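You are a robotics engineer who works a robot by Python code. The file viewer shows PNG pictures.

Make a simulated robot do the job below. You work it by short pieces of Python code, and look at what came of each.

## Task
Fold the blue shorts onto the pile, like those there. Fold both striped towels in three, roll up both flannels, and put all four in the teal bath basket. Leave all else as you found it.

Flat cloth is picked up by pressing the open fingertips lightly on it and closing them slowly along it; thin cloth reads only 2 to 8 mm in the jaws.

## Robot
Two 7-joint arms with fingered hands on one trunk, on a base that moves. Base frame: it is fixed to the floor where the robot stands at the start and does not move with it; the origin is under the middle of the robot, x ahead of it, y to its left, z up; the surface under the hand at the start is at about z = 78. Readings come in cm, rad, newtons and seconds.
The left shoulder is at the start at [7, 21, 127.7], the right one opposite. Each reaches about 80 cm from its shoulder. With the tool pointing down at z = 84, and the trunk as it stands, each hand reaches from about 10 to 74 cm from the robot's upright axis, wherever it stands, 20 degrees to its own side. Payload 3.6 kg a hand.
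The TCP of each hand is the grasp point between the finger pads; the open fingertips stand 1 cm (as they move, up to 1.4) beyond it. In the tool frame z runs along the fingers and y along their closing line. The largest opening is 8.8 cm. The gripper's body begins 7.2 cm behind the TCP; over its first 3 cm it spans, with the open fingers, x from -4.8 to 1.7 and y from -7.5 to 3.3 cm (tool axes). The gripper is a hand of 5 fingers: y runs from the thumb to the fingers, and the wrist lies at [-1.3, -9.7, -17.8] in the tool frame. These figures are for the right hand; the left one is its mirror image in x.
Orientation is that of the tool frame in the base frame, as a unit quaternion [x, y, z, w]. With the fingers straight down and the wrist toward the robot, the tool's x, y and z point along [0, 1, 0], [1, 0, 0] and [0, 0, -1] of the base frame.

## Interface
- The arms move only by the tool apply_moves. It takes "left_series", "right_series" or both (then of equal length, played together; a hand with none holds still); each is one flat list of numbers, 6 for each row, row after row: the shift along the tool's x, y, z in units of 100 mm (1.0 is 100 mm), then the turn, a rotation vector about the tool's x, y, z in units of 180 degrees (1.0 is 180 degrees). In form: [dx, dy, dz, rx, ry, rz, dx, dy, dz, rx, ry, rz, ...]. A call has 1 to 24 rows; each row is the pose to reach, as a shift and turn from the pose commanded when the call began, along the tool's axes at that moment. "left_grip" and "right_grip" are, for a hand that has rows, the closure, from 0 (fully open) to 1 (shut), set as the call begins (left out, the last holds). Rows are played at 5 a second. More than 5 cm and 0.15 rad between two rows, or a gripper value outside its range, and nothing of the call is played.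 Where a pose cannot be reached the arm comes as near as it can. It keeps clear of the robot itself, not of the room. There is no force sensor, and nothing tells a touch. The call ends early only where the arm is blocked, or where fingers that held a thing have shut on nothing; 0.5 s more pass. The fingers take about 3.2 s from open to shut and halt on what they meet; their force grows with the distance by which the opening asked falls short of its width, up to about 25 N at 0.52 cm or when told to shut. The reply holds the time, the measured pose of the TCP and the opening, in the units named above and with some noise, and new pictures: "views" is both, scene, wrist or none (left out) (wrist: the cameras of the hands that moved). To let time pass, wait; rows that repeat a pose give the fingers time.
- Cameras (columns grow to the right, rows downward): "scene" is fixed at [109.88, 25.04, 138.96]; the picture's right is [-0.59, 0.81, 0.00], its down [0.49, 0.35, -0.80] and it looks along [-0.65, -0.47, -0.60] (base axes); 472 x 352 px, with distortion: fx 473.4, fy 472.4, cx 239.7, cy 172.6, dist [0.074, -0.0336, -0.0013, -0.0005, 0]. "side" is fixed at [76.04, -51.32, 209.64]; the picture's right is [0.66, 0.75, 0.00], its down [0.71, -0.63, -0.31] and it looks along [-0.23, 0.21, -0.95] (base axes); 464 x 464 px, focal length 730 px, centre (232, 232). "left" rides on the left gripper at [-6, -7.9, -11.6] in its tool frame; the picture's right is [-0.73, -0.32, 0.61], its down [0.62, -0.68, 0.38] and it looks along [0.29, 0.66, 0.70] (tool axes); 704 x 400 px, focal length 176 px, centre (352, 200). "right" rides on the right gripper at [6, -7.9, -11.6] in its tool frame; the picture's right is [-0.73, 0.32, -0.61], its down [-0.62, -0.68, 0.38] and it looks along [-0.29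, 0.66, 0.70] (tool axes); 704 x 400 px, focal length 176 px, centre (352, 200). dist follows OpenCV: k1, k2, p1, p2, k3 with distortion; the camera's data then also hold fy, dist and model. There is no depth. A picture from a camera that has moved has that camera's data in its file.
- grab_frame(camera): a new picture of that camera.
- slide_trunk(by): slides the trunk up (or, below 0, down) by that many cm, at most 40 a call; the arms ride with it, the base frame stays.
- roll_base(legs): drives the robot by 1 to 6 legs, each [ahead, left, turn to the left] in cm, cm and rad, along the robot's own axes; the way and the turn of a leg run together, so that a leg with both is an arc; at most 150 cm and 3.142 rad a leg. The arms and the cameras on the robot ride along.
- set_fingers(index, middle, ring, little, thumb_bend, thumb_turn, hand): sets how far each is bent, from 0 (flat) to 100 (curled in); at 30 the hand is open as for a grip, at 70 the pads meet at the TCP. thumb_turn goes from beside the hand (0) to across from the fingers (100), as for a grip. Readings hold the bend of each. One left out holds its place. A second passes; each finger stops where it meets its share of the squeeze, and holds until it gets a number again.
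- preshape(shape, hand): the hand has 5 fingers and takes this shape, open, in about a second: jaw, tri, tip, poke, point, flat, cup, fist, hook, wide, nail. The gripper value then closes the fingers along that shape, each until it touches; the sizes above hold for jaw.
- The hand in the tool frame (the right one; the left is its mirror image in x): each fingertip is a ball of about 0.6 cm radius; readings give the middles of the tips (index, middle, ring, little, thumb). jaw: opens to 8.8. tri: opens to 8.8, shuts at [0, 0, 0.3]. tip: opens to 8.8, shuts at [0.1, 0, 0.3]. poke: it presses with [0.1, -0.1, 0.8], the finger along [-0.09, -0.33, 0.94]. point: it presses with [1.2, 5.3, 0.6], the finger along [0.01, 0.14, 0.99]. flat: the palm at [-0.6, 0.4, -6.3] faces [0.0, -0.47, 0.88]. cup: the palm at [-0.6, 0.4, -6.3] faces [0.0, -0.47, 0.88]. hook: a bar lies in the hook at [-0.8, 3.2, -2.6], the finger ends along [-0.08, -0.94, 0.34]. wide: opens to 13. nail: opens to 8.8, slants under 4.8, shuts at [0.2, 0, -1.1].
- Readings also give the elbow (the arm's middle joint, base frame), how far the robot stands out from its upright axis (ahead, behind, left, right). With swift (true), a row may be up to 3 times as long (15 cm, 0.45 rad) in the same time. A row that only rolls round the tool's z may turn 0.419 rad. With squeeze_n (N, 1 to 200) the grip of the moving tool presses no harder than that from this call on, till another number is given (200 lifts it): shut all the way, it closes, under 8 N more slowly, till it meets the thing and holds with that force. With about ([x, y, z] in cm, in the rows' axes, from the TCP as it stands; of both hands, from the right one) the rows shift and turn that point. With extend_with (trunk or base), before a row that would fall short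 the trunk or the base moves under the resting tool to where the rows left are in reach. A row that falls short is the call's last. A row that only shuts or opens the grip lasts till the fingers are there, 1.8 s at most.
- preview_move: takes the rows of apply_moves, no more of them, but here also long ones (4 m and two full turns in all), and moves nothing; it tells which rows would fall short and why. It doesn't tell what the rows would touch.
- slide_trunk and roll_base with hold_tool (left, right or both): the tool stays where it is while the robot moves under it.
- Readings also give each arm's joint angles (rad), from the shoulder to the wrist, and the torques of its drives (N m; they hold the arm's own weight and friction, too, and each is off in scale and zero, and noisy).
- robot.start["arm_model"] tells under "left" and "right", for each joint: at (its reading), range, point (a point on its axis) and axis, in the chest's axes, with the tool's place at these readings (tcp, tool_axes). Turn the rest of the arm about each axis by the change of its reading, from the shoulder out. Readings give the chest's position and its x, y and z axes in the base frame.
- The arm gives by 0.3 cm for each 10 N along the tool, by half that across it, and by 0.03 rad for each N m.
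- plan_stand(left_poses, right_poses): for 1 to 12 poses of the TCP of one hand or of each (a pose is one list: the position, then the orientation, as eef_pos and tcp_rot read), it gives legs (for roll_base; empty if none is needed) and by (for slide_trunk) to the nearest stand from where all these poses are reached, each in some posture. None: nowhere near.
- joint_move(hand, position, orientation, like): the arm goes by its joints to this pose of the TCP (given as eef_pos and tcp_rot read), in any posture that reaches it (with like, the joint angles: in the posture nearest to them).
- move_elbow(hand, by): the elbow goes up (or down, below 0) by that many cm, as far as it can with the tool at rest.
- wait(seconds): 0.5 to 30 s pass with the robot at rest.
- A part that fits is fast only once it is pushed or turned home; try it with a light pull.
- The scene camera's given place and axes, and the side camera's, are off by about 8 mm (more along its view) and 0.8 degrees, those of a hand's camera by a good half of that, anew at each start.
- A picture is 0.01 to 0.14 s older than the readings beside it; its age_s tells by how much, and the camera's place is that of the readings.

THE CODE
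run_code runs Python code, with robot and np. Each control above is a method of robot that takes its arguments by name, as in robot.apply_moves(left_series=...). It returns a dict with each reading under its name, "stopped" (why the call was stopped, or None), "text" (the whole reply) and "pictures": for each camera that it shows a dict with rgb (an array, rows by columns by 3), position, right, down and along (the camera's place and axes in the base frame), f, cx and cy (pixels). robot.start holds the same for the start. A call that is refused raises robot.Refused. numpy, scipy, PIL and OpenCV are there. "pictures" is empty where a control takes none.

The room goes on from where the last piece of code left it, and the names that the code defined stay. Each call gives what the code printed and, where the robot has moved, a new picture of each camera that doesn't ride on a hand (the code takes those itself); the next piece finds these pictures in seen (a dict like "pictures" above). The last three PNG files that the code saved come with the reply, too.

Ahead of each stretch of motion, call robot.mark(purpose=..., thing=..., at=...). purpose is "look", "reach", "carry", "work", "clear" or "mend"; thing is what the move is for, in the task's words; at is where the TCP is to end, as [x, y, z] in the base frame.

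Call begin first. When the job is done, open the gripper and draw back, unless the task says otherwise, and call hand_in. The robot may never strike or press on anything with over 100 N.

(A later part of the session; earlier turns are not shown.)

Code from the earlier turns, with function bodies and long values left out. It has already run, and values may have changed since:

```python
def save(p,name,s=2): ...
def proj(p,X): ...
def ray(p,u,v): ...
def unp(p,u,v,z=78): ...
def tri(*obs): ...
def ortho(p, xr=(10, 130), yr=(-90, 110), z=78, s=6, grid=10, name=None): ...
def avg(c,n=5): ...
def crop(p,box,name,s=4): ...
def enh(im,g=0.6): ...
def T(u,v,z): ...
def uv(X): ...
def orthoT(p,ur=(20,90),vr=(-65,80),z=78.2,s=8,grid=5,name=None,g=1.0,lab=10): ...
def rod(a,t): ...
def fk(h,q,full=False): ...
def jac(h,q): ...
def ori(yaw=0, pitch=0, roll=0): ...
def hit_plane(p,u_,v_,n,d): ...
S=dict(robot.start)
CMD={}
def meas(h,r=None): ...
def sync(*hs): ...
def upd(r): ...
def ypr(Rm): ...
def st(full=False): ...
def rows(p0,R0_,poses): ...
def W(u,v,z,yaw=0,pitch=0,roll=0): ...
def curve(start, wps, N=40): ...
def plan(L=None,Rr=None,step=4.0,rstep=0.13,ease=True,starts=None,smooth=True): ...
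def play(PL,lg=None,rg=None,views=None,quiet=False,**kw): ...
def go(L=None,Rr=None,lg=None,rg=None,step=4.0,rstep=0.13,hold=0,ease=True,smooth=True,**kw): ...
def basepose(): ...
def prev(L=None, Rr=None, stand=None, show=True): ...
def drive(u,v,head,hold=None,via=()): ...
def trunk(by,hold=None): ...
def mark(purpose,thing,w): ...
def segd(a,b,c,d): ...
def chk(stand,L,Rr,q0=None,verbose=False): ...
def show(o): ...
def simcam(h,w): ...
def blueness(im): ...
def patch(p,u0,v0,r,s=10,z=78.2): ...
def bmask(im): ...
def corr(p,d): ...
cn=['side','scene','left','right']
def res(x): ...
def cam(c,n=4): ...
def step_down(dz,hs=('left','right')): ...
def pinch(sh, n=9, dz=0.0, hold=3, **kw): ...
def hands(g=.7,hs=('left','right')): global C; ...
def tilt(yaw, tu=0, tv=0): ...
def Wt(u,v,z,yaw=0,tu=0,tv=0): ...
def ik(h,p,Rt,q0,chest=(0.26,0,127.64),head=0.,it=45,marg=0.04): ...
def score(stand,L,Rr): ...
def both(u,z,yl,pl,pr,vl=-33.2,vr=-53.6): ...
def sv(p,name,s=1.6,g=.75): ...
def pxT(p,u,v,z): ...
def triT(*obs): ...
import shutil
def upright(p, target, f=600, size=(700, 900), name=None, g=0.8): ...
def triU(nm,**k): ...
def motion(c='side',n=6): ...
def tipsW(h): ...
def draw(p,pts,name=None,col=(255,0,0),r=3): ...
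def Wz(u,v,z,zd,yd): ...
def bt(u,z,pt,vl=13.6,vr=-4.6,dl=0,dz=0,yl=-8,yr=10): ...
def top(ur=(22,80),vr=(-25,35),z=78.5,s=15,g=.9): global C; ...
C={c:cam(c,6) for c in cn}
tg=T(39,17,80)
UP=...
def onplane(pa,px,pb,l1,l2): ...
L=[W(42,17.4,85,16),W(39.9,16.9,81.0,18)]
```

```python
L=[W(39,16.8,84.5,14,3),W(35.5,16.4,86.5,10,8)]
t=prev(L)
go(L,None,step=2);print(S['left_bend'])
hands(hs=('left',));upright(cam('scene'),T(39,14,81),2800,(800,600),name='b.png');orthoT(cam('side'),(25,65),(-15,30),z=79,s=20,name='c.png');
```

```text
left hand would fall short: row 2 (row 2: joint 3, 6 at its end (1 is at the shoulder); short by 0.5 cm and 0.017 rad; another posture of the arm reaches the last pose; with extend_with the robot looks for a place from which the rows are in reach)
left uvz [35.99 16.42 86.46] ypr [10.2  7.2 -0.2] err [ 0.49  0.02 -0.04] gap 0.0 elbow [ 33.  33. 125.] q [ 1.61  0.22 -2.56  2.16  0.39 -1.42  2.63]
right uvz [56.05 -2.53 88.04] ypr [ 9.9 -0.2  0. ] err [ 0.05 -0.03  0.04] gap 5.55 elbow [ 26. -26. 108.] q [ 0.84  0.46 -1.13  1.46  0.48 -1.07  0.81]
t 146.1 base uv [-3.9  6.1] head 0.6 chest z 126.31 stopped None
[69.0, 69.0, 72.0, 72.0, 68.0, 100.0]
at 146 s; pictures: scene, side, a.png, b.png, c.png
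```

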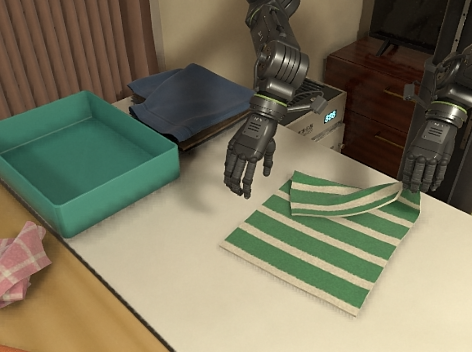

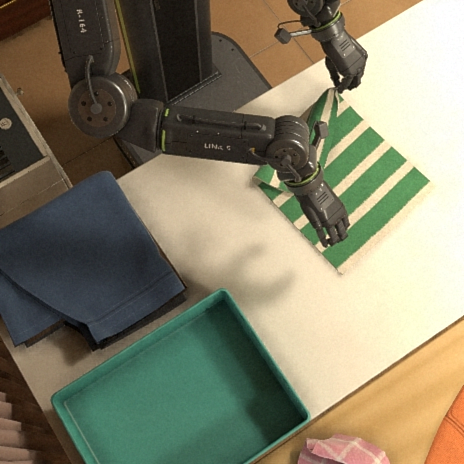

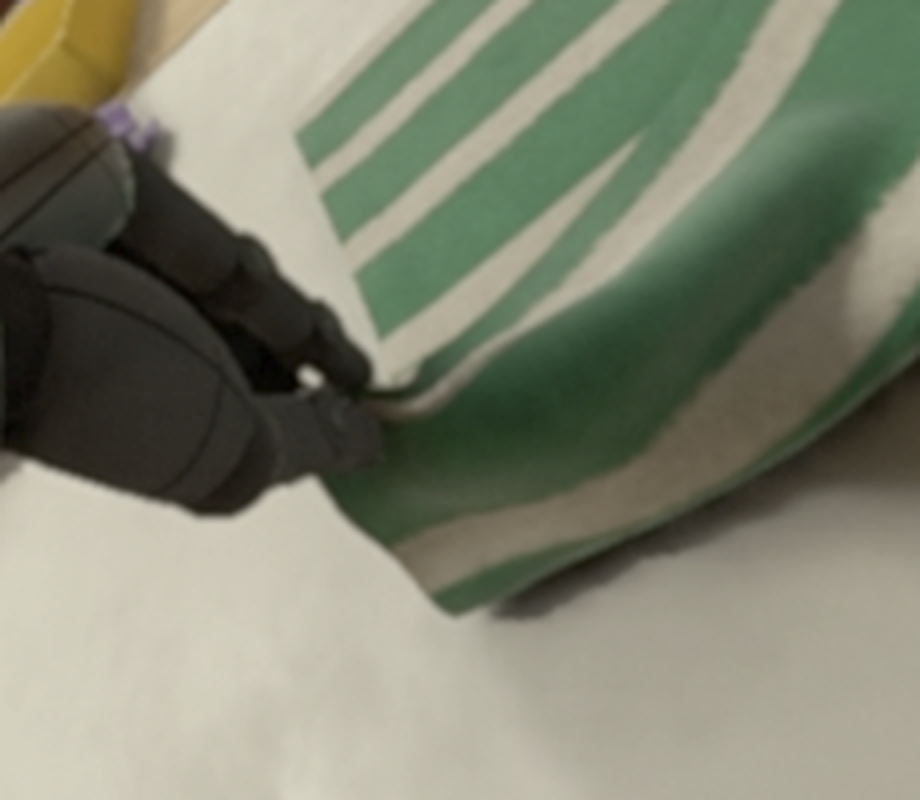

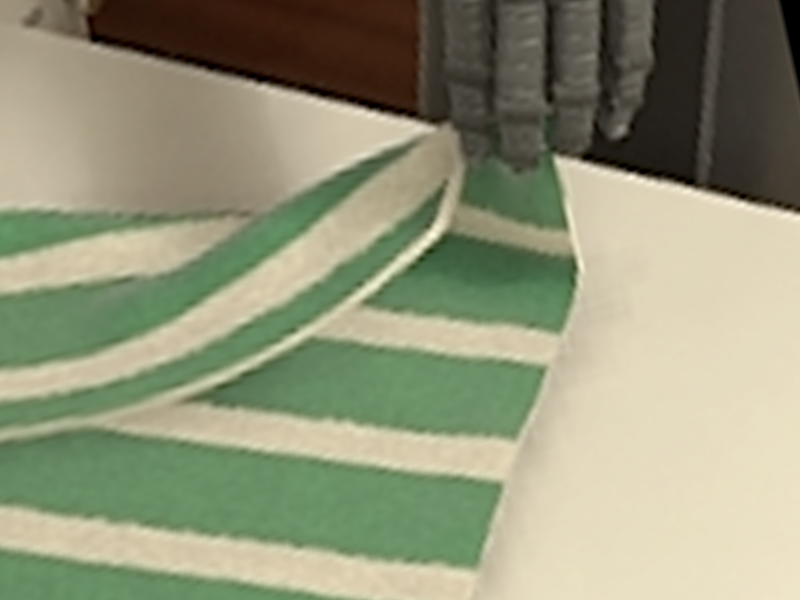

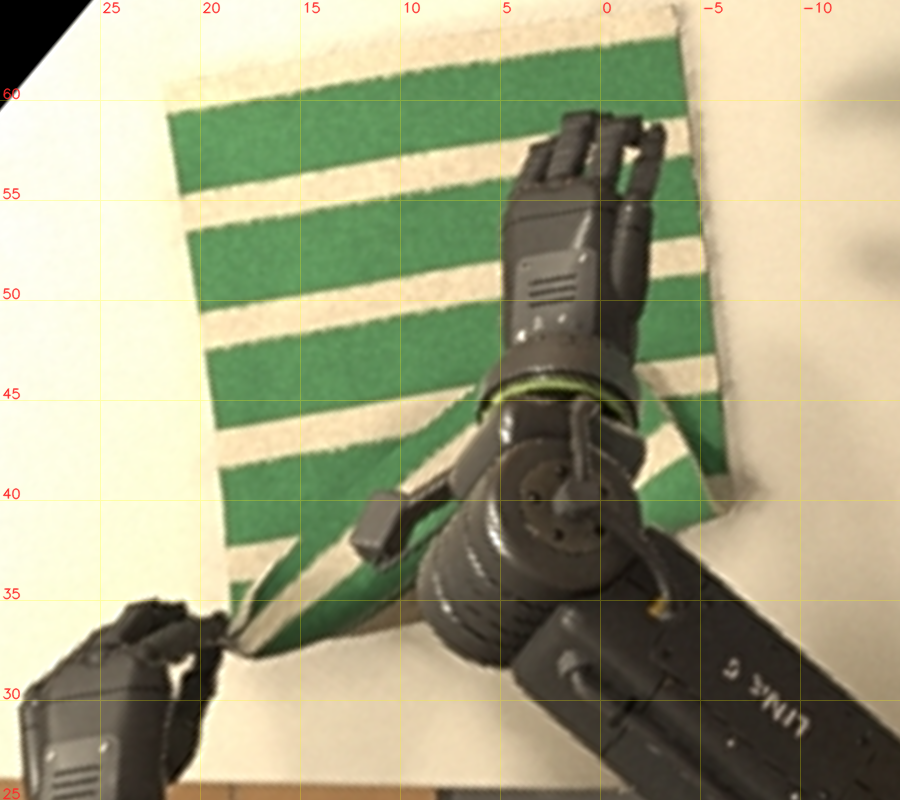

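```python
L=[W(40.5,16.6,84.8,8,3),W(43.6,17.0,80.9,6,-4)]
t=prev(L)
go(L,None,step=2);print(S['left_bend'])
hands(hs=('left',));upright(cam('scene'),T(43,7,80),2400,(900,600),name='b.png');sv(cam('right'),'c.png')
```

```text
every row is in reach
left uvz [44.09 17.   80.82] ypr [ 6.1 -4.8 -0.2] err [ 0.49  0.   -0.08] gap 0.0 elbow [ 31.  39. 119.] q [ 1.38  0.44 -2.25  1.73  0.51 -1.    2.  ]
right uvz [56.04 -2.52 88.04] ypr [ 9.9 -0.1  0.1] err [ 0.04 -0.02  0.04] gap 5.55 elbow [ 26. -26. 108.] q [ 0.84  0.46 -1.13  1.46  0.48 -1.08  0.81]
t 147.9 base uv [-3.9  6.1] head 0.6 chest z 126.21 stopped None
[70.0, 70.0, 72.0, 72.0, 68.0, 100.0]
at 148 s; pictures: scene, side, a.png, b.png, c.png
```

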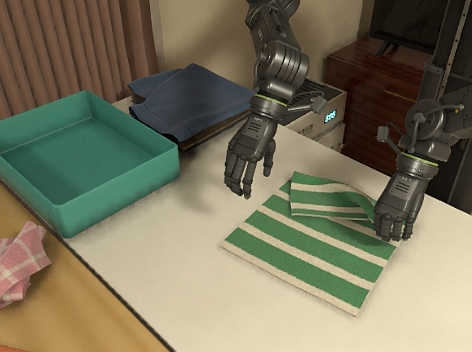

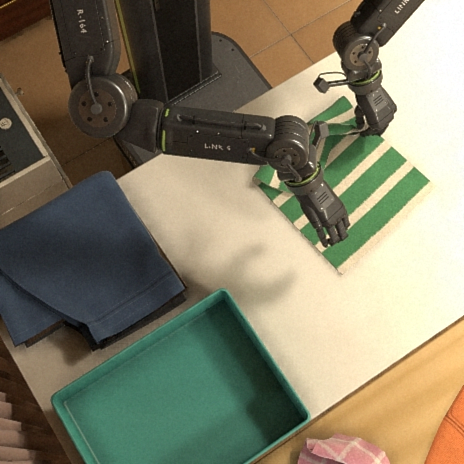

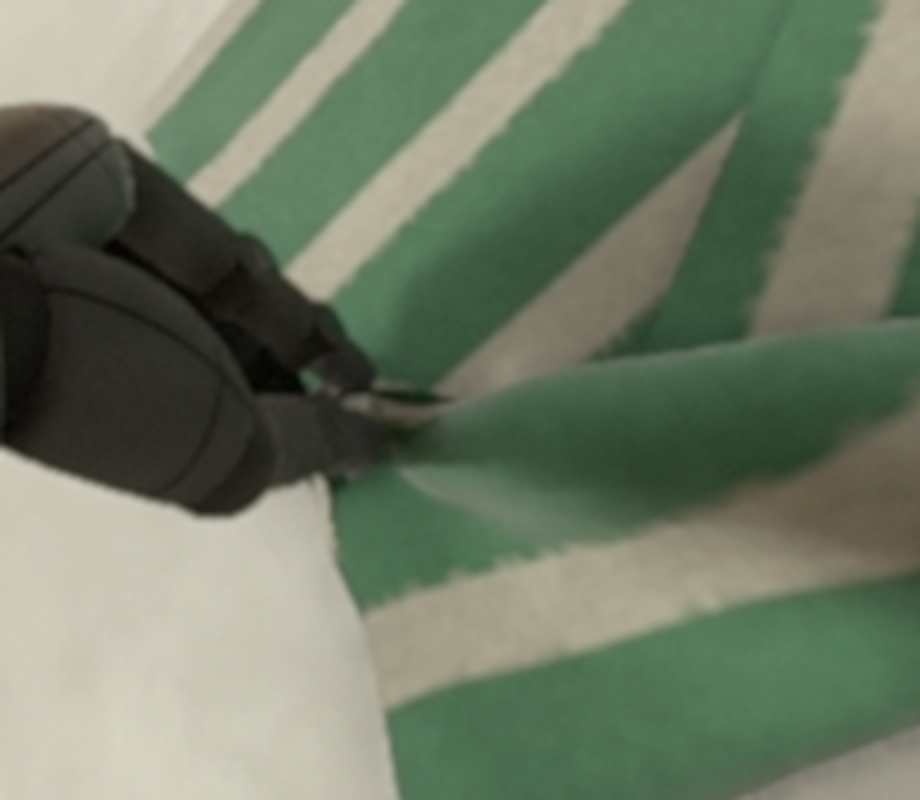

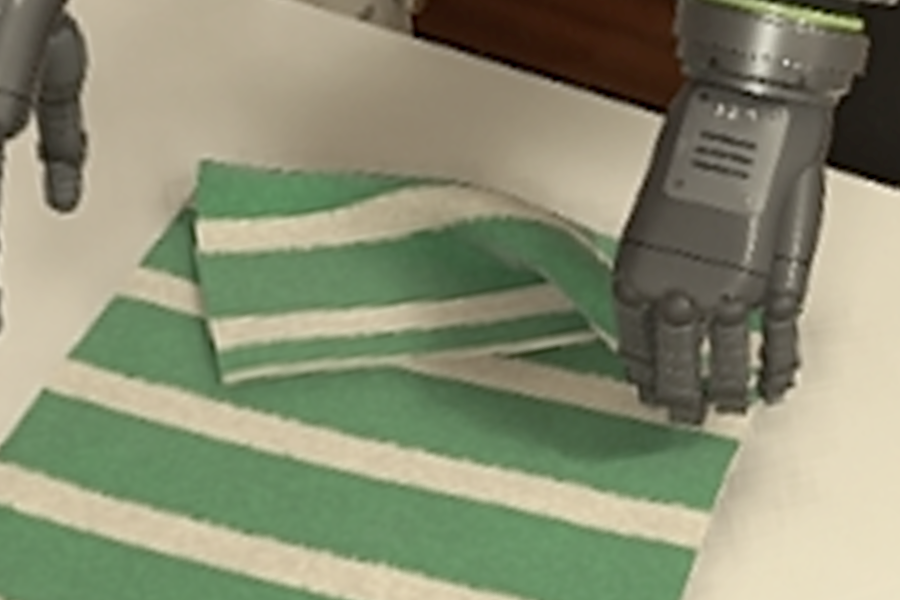

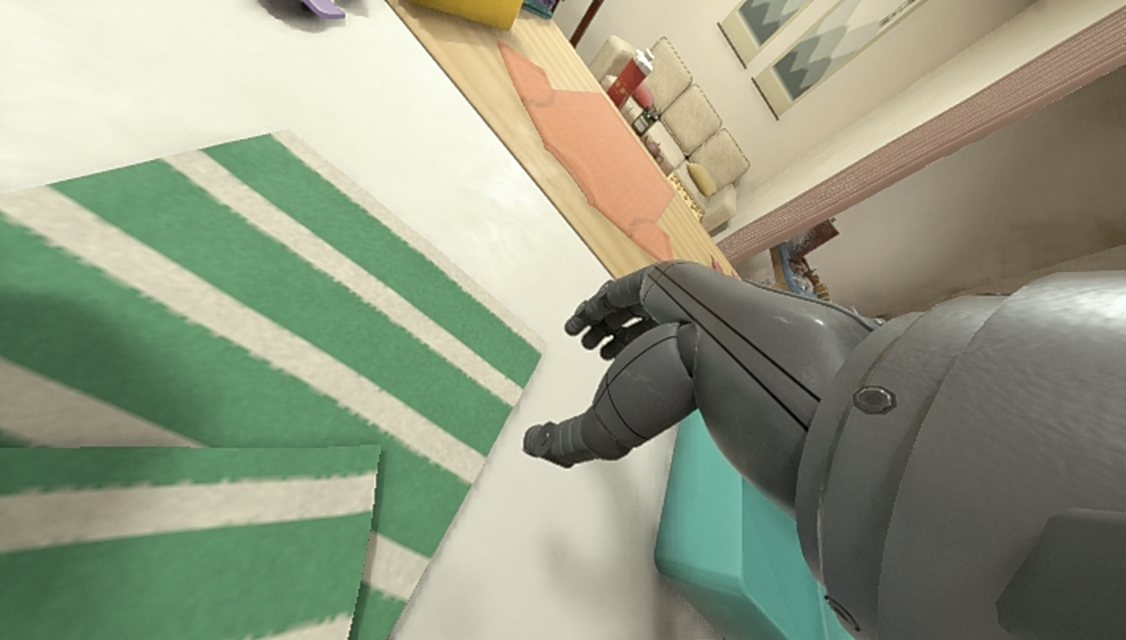

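```python
sync('left')
C={c:cam(c,3) for c in ('scene','right')}
orthoT(C['scene'],(30,60),(-12,25),z=79,s=22,name='c.png')
L=[W(44,17.3,80.4,4,-2),W(44,17.5,79.5,4,0)];Rr=[W(47.5,1.8,83,40),W(47.2,1.8,79.5,42)]
t=prev(L,Rr)
mark('mend','green striped towel',W(48,-3.3,79.5))
if 'every row' in t:
    go(L,Rr,rg=0.8,step=1.6,rstep=.1)
hands()
```

```text
every row is in reach
left uvz [43.94 17.41 79.6 ] ypr [4.  0.2 0. ] err [-0.06 -0.09  0.1 ] gap 0.0 elbow [ 29.  40. 116.] q [ 1.24  0.51 -2.14  1.72  0.31 -1.05  1.96]
right uvz [47.21  1.75 79.57] ypr [41.9 -0.1  0.2] err [ 0.01 -0.05  0.07] gap 1.89 elbow [ 23. -27. 106.] q [ 0.74  0.51 -1.31  1.48  0.66 -0.72  0.35]
t 150.5 base uv [-3.9  6.1] head 0.6 chest z 126.35 stopped None
at 151 s; pictures: scene, side, c.png, a.png, b.png
```

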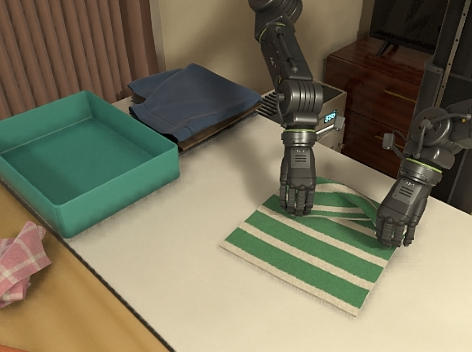

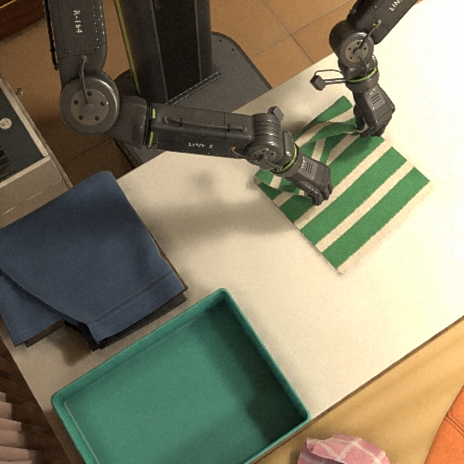

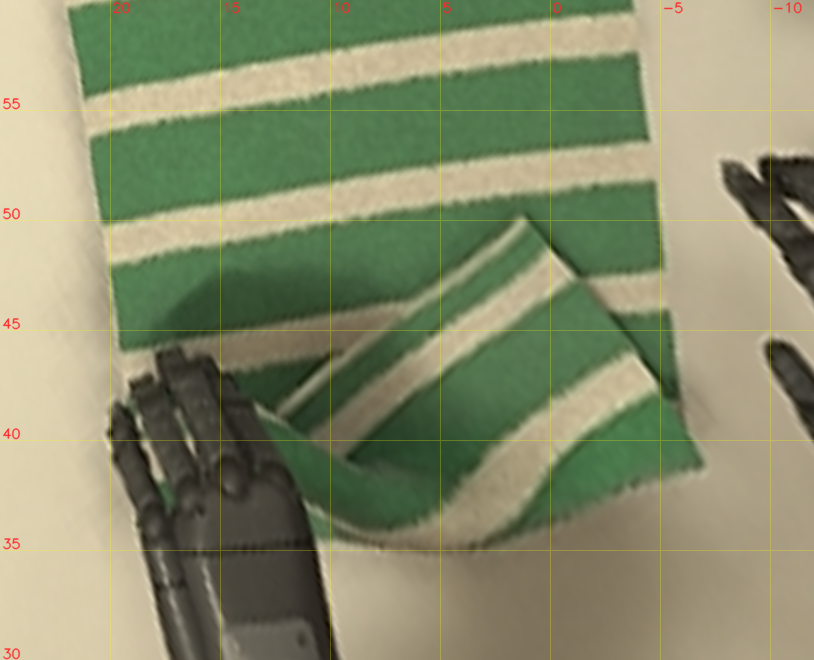

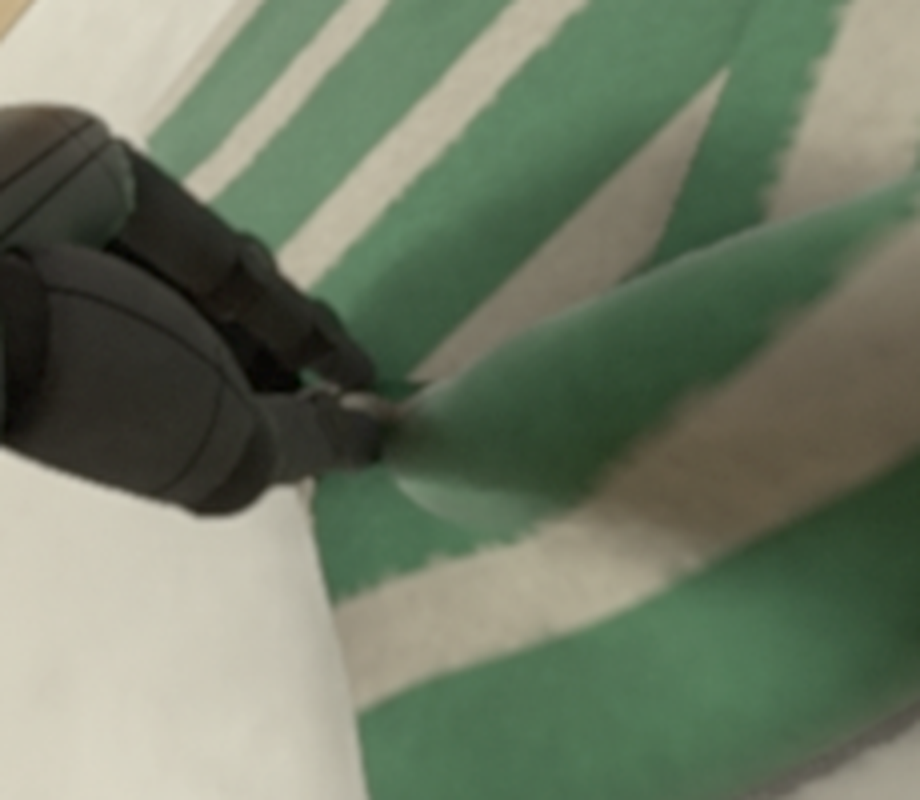

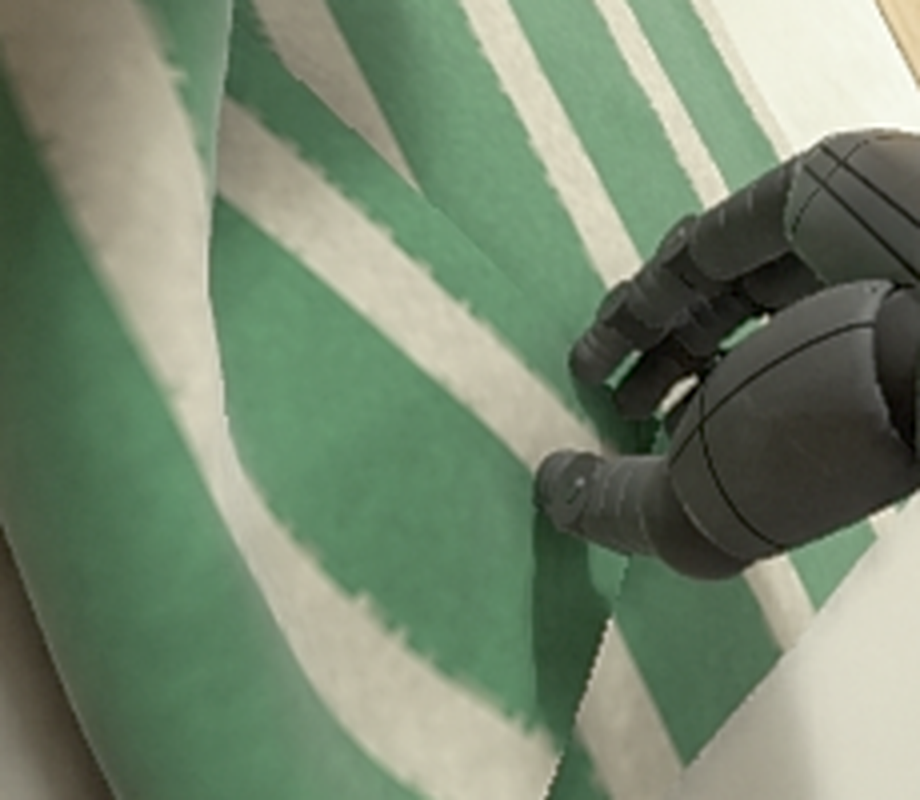

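```python
L=[W(44,17.5,79.15,4,0),W(44,17.5,79.15,4,0)];Rr=[W(47.2,1.7,79.35,42),W(47.8,-3.7,79.35,22)]
go(L,Rr,step=.8,rstep=.06,smooth=False)
hands();orthoT(cam('scene'),(30,66),(-12,25),z=79,s=22,name='c.png');
```

```text
left uvz [43.99 17.4  79.47] ypr [ 4.   0.1 -0.1] err [-0.01 -0.1   0.32] gap 0.0 elbow [ 29.  40. 116.] q [ 1.24  0.51 -2.14  1.72  0.31 -1.05  1.96]
right uvz [47.79 -3.73 79.45] ypr [21.9 -0.1  0.2] err [-0.01 -0.03  0.1 ] gap 1.23 elbow [ 20. -29. 105.] q [ 0.61  0.58 -1.17  1.56  0.4  -0.84  0.71]
t 152.9 base uv [-3.9  6.1] head 0.6 chest z 126.35 stopped None
at 153 s; pictures: scene, side, a.png, b.png, c.png
```

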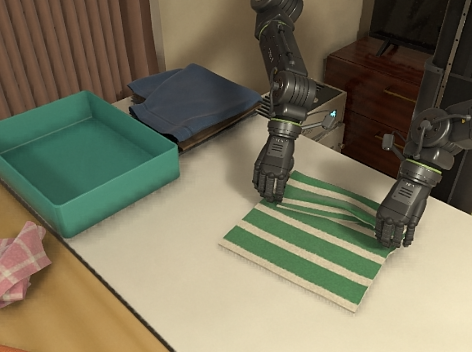

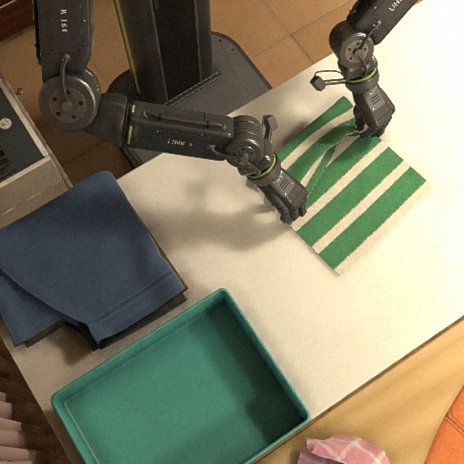

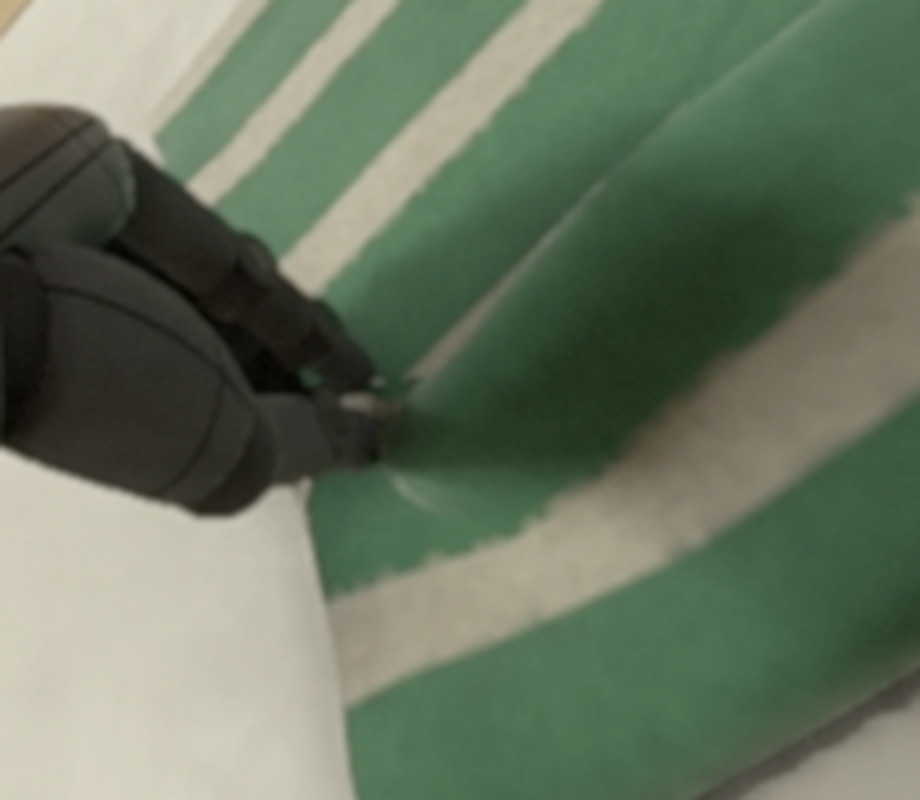

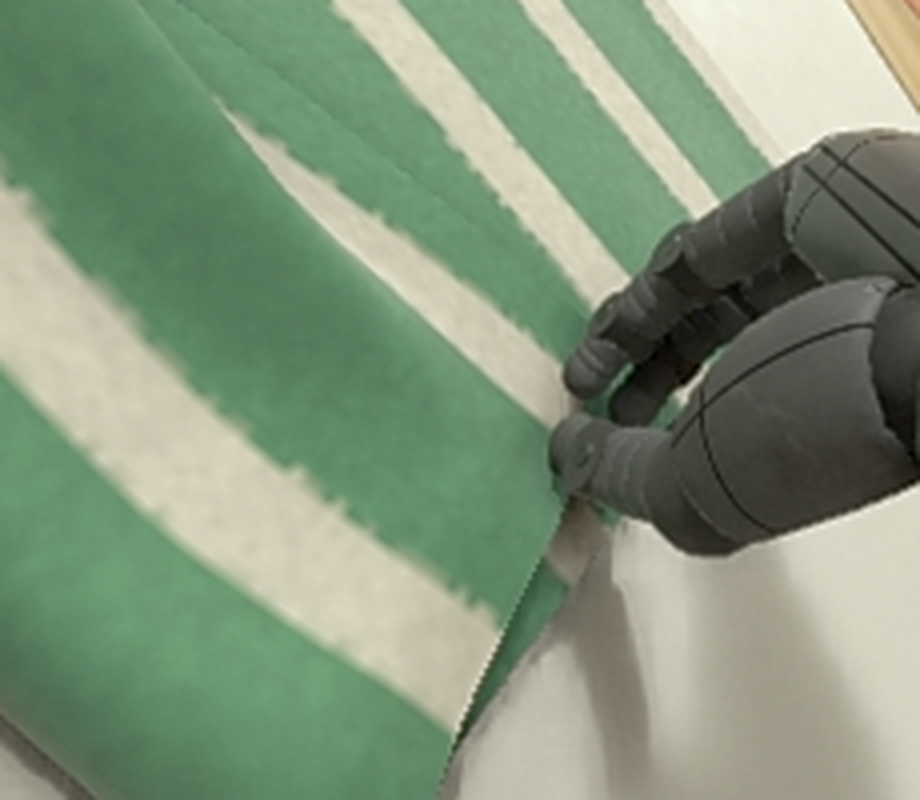

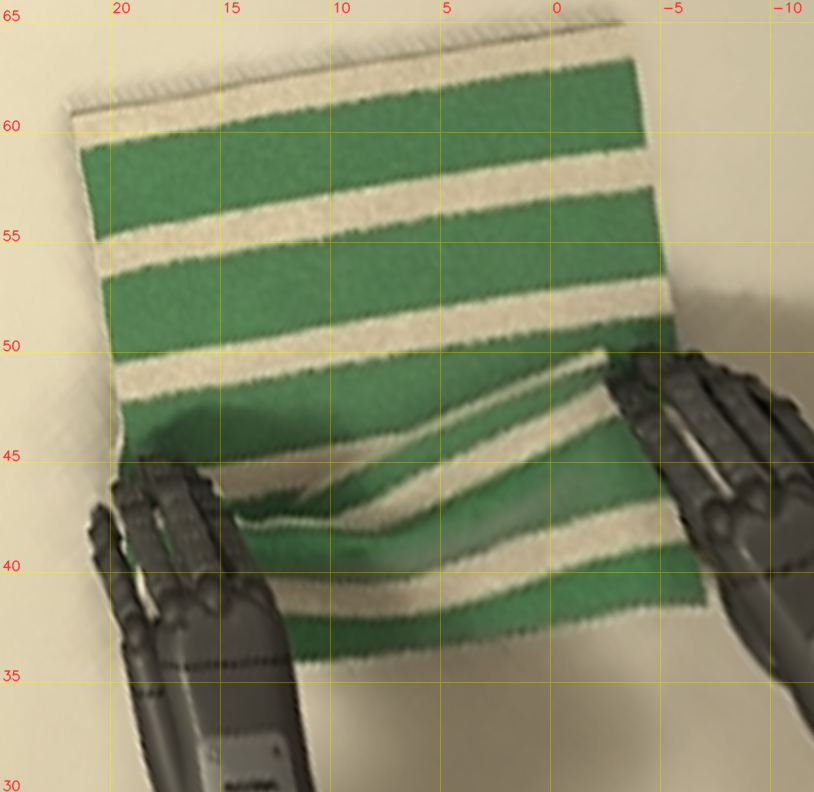

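```python
go([W(44.8,17.3,82.2,4,-3),W(43.6,17.3,81.2,4,-6)],[W(48.2,-3.7,82,20),W(52,-3,86,14)],step=1.2,quiet=True)
mark('clear','green striped towel',W(54,19.5,87))
PL={'left':[(CMD['left'][0]+T(0.15,0,0.05)*(i+1),CMD['left'][1]) for i in range(7)],'right':[CMD['right']]*7}
play(PL,lg=0.35,rg=0.35,quiet=True)
go([W(48,18,84,5,-4),W(57,20.5,87,6,0)],[W(56,-2,87,12),W(60,-1.5,87,10)],step=3)
top();sv(C['right'],'c.png')
```

```text
left uvz [56.96 20.47 86.92] ypr [ 6.3 -0.2 -0.1] err [-0.04 -0.03 -0.08] gap 5.68 elbow [ 31.  39. 121.] q [ 1.42  0.48 -2.06  1.41  0.72 -0.84  1.59]
right uvz [60.04 -1.57 87.02] ypr [10.1 -0.1 -0.2] err [ 0.04 -0.07  0.02] gap 5.58 elbow [ 27. -22. 108.] q [ 0.88  0.33 -1.09  1.2   0.5  -0.99  0.69]
t 158.8 base uv [-3.9  6.1] head 0.6 chest z 126.31 stopped None
at 159 s; pictures: scene, side, a.png, b.png, c.png
```

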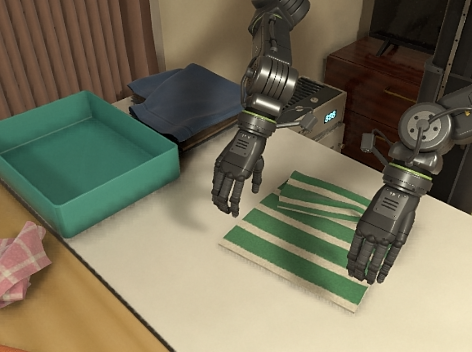

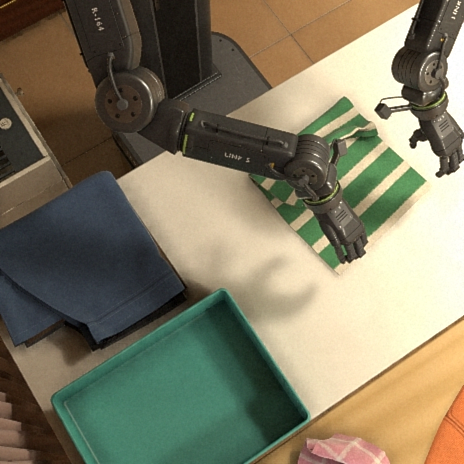

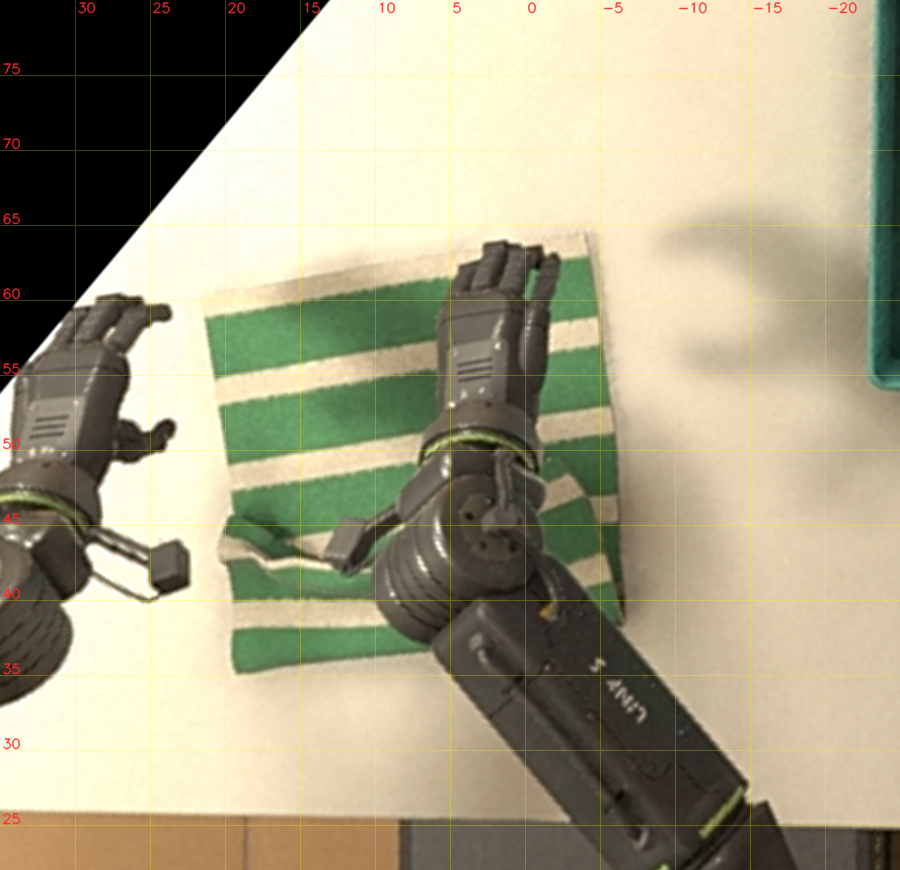

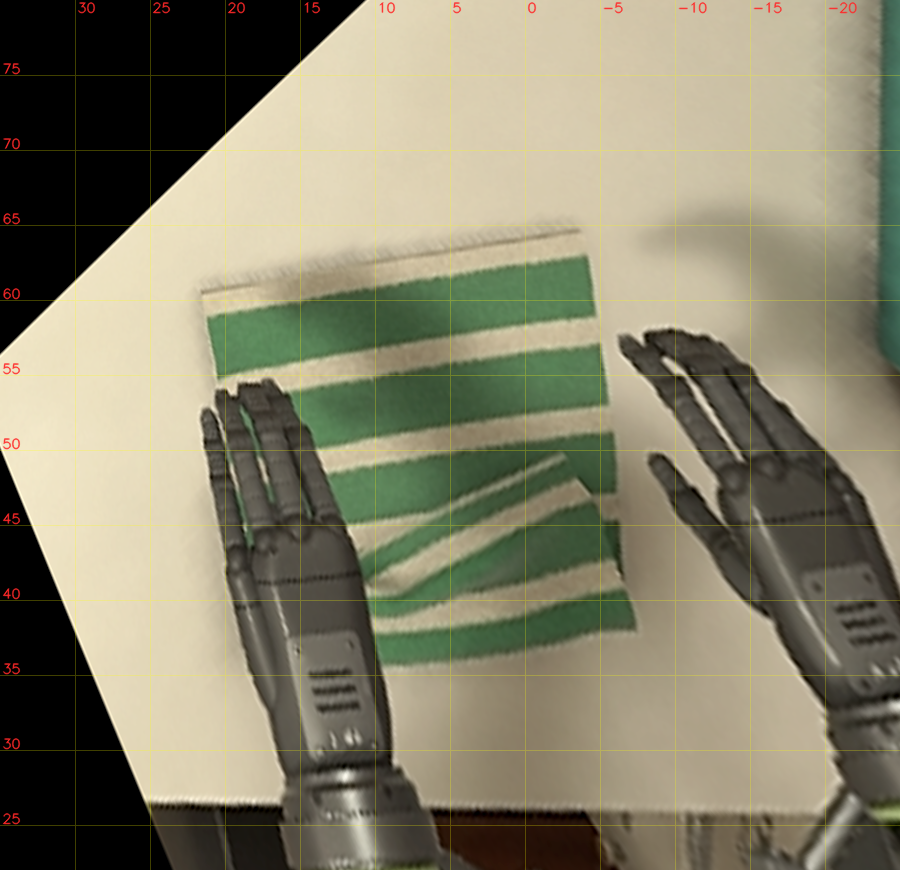

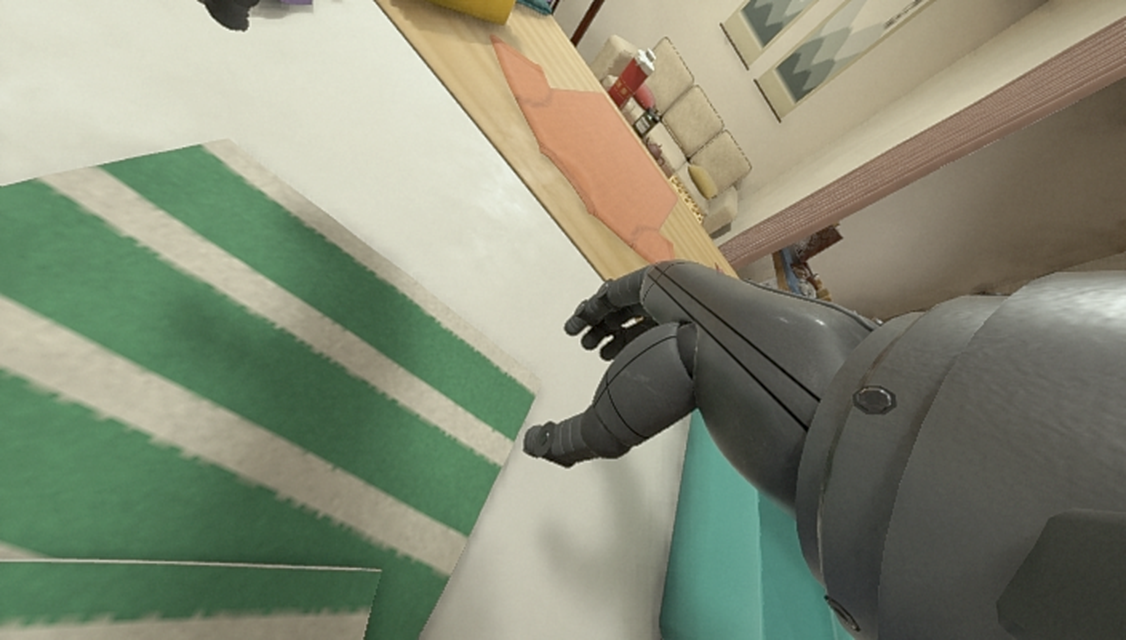

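```python
C={c:cam(c,6) for c in cn}
tg=T(43,10,80)
UP={'scene':upright(C['scene'],tg,3000,(900,600),name='a.png'),'side':upright(C['side'],tg,5000,(900,700),name='c.png')};sv(C['left'],'b.png')
```

```text
at 159 s; pictures: a.png, c.png, b.png
```

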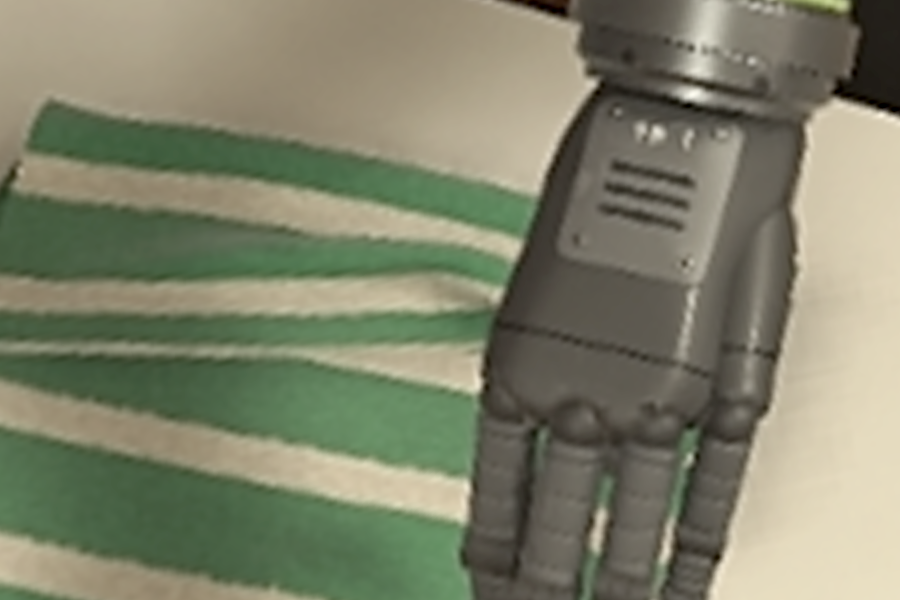

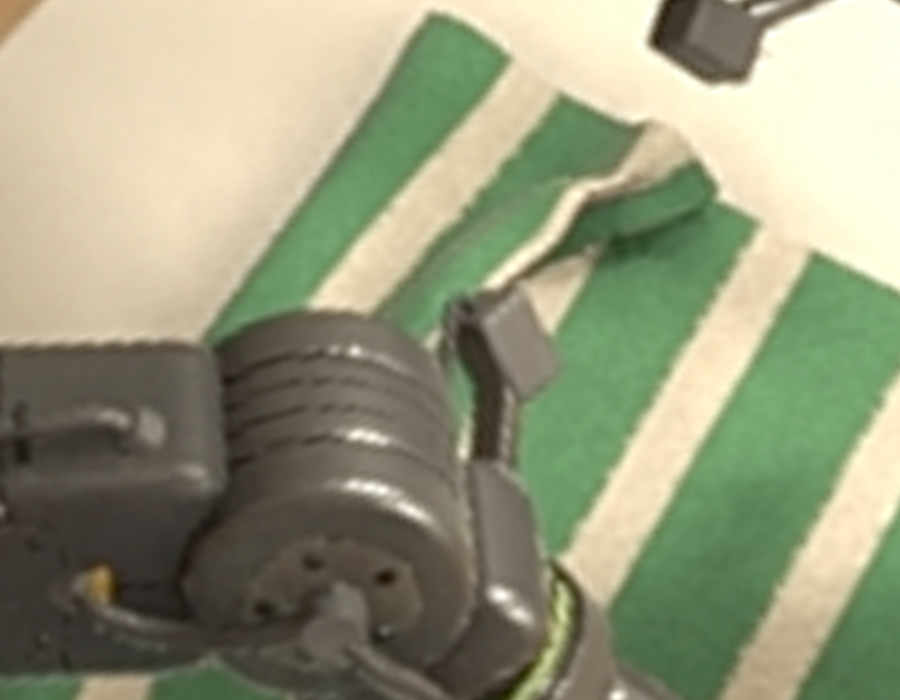

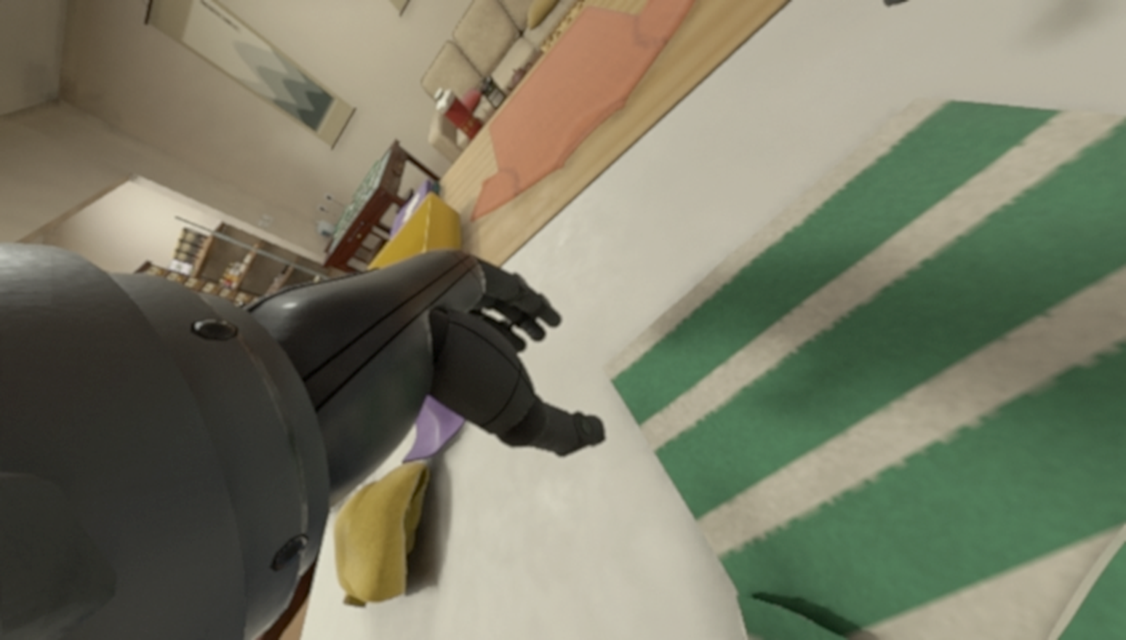

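```python
mark('mend','green striped towel',W(48.6,-3.6,79.3))
L=[W(47,18.2,84.5,4),W(44.2,17.9,82,4),W(44.8,18,79.2,4)];Rr=[W(50,0,84,24),W(47.6,0.3,81.5,28),W(47.6,0.3,79.3,28)]
t=prev(L,Rr)
if 'every row' in t:
    go(L,Rr,lg=0.97,rg=0.97,step=1.9)
    go([W(44.8,18,79.15,4)],[W(48.7,-3.7,79.3,14)],step=.7,rstep=.05,smooth=False)
hands();orthoT(cam('scene'),(30,66),(-12,25),z=79,s=22,name='c.png');
```

```text
every row is in reach
left uvz [44.69 17.87 79.48] ypr [ 4.2  0.1 -0.2] err [-0.11 -0.13  0.28] gap 0.23 elbow [ 29.  40. 116.] q [ 1.24  0.51 -2.14  1.7   0.32 -1.02  1.95]
right uvz [47.6   0.23 79.47] ypr [27.8 -0.1 -0.3] err [-0.   -0.07  0.17] gap 0.2 elbow [ 21. -27. 104.] q [ 0.64  0.5  -1.2   1.52  0.41 -0.84  0.63]
t 161.7 base uv [-3.9  6.1] head 0.6 chest z 126.37 stopped None
left uvz [44.78 17.85 79.47] ypr [ 4.2  0.1 -0.2] err [-0.02 -0.15  0.32] gap 0.27 elbow [ 29.  40. 116.] q [ 1.24  0.51 -2.14  1.69  0.32 -1.02  1.95]
right uvz [48.67 -3.75 79.42] ypr [14.   0.2 -0. ] err [-0.03 -0.05  0.12] gap 0.3 elbow [ 20. -28. 104.] q [ 0.57  0.53 -1.1   1.54  0.29 -0.92  0.82]
t 163.7 base uv [-3.9  6.1] head 0.6 chest z 126.34 stopped None
at 164 s; pictures: scene, side, a.png, b.png, c.png
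```

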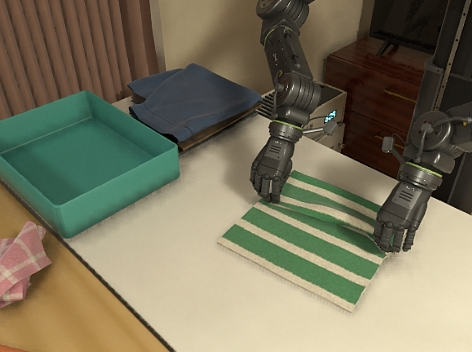

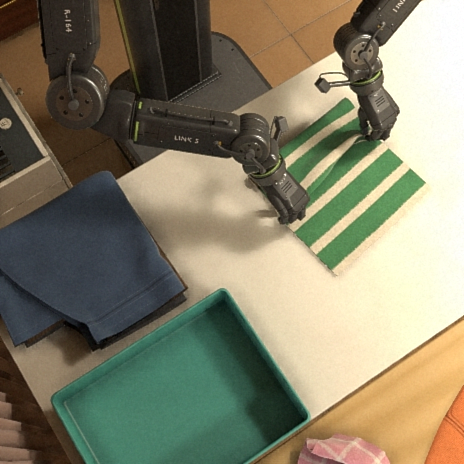

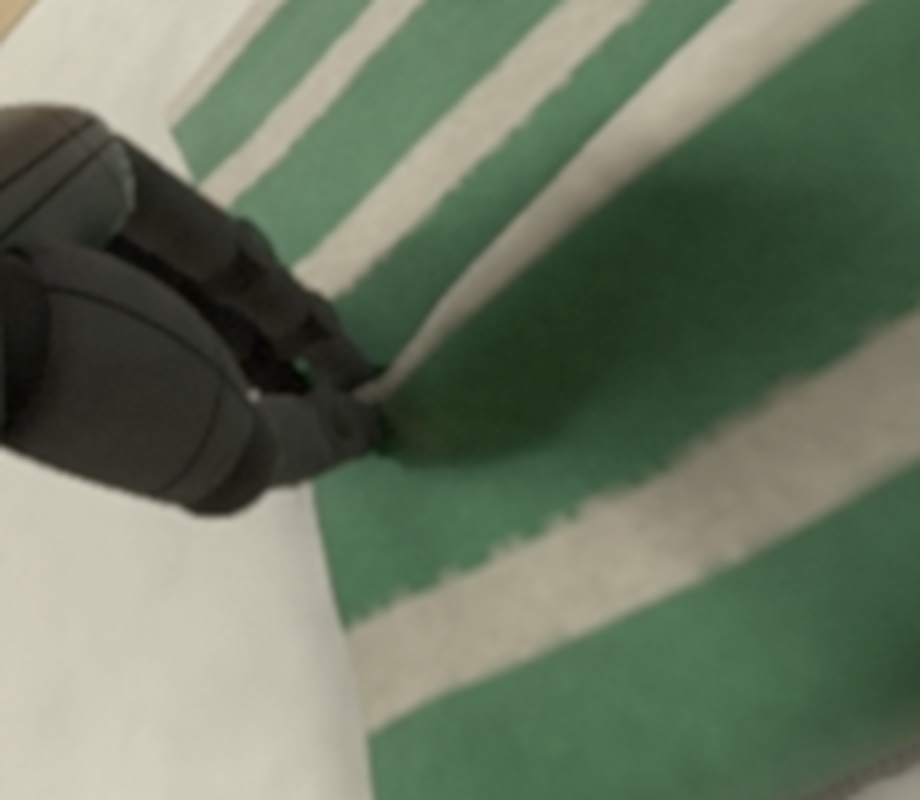

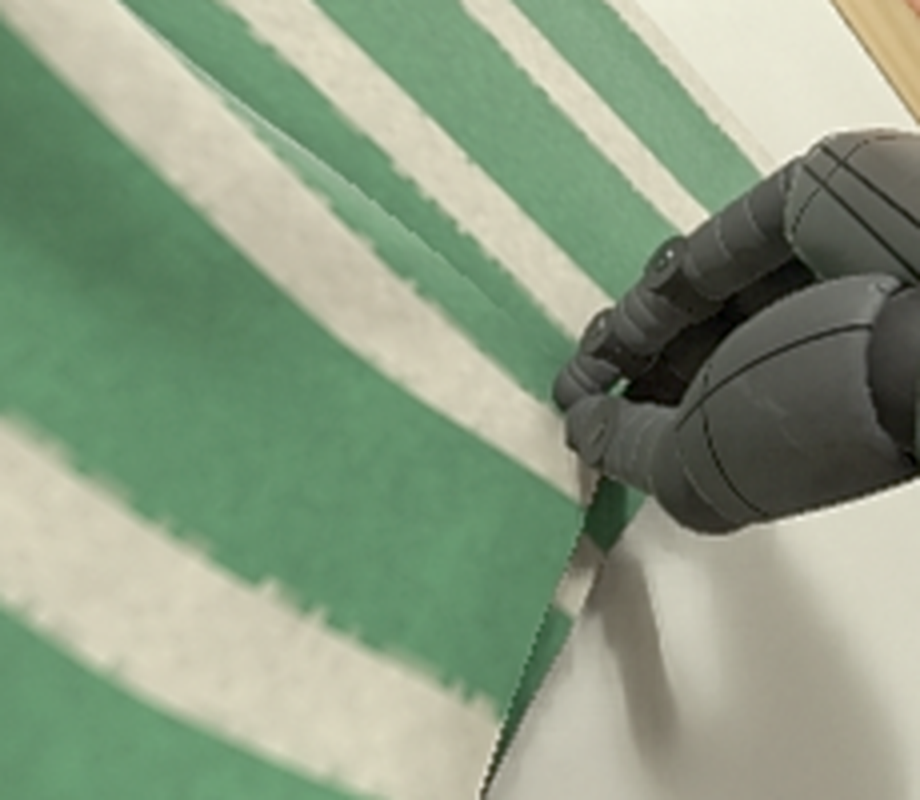

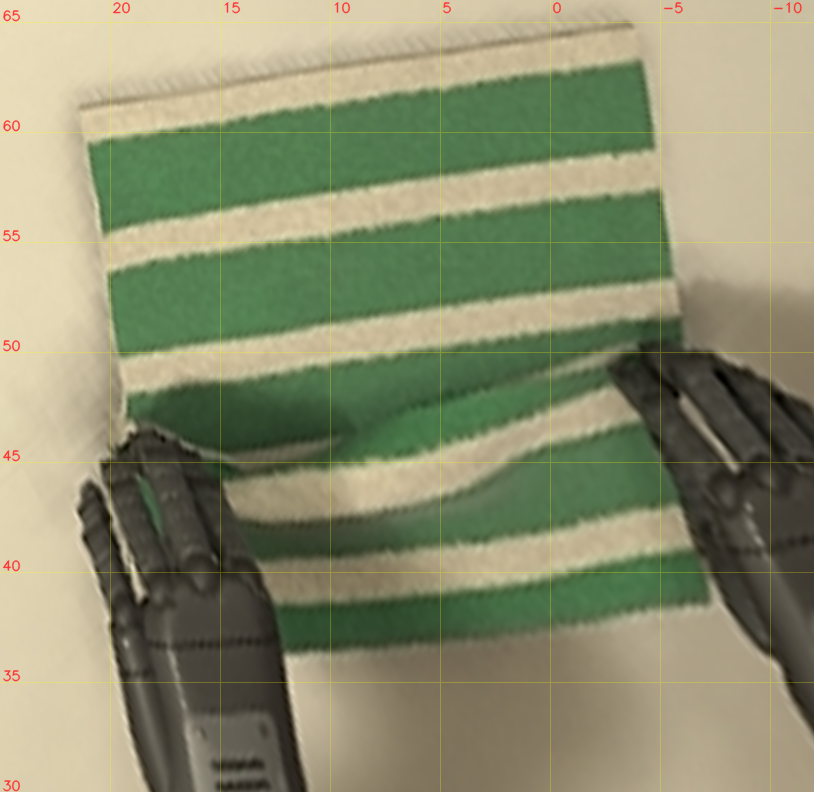

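```python
PL={'left':[(CMD['left'][0]+T(1.0,0.1,0.15)*min(1,(i+1)/5),CMD['left'][1]) for i in range(6)],'right':[CMD['right']]*6}
play(PL,lg=0.7,quiet=True)
mark('reach','green striped towel',W(62,-1.2,79.1))
go([W(46.5,18.3,82.5,4),W(58,21,88,2)],[W(49.2,-3.6,82.5,14),W(62,-3,88,12)],step=3,lg=0.4,rg=0.4)
top();sv(C['left'],'c.png')
```

```text
left uvz [57.99 21.03 87.95] ypr [2.3 0.2 0.2] err [-0.01  0.03 -0.05] gap 5.13 elbow [ 31.  39. 122.] q [ 1.47  0.48 -2.1   1.39  0.77 -0.76  1.51]
right uvz [62.04 -3.04 88.02] ypr [11.9 -0.  -0.2] err [ 0.04 -0.04  0.02] gap 5.38 elbow [ 28. -22. 109.] q [ 0.91  0.32 -1.04  1.12  0.57 -0.95  0.55]
t 167.9 base uv [-3.9  6.1] head 0.6 chest z 126.32 stopped None
at 168 s; pictures: scene, side, a.png, b.png, c.png
```

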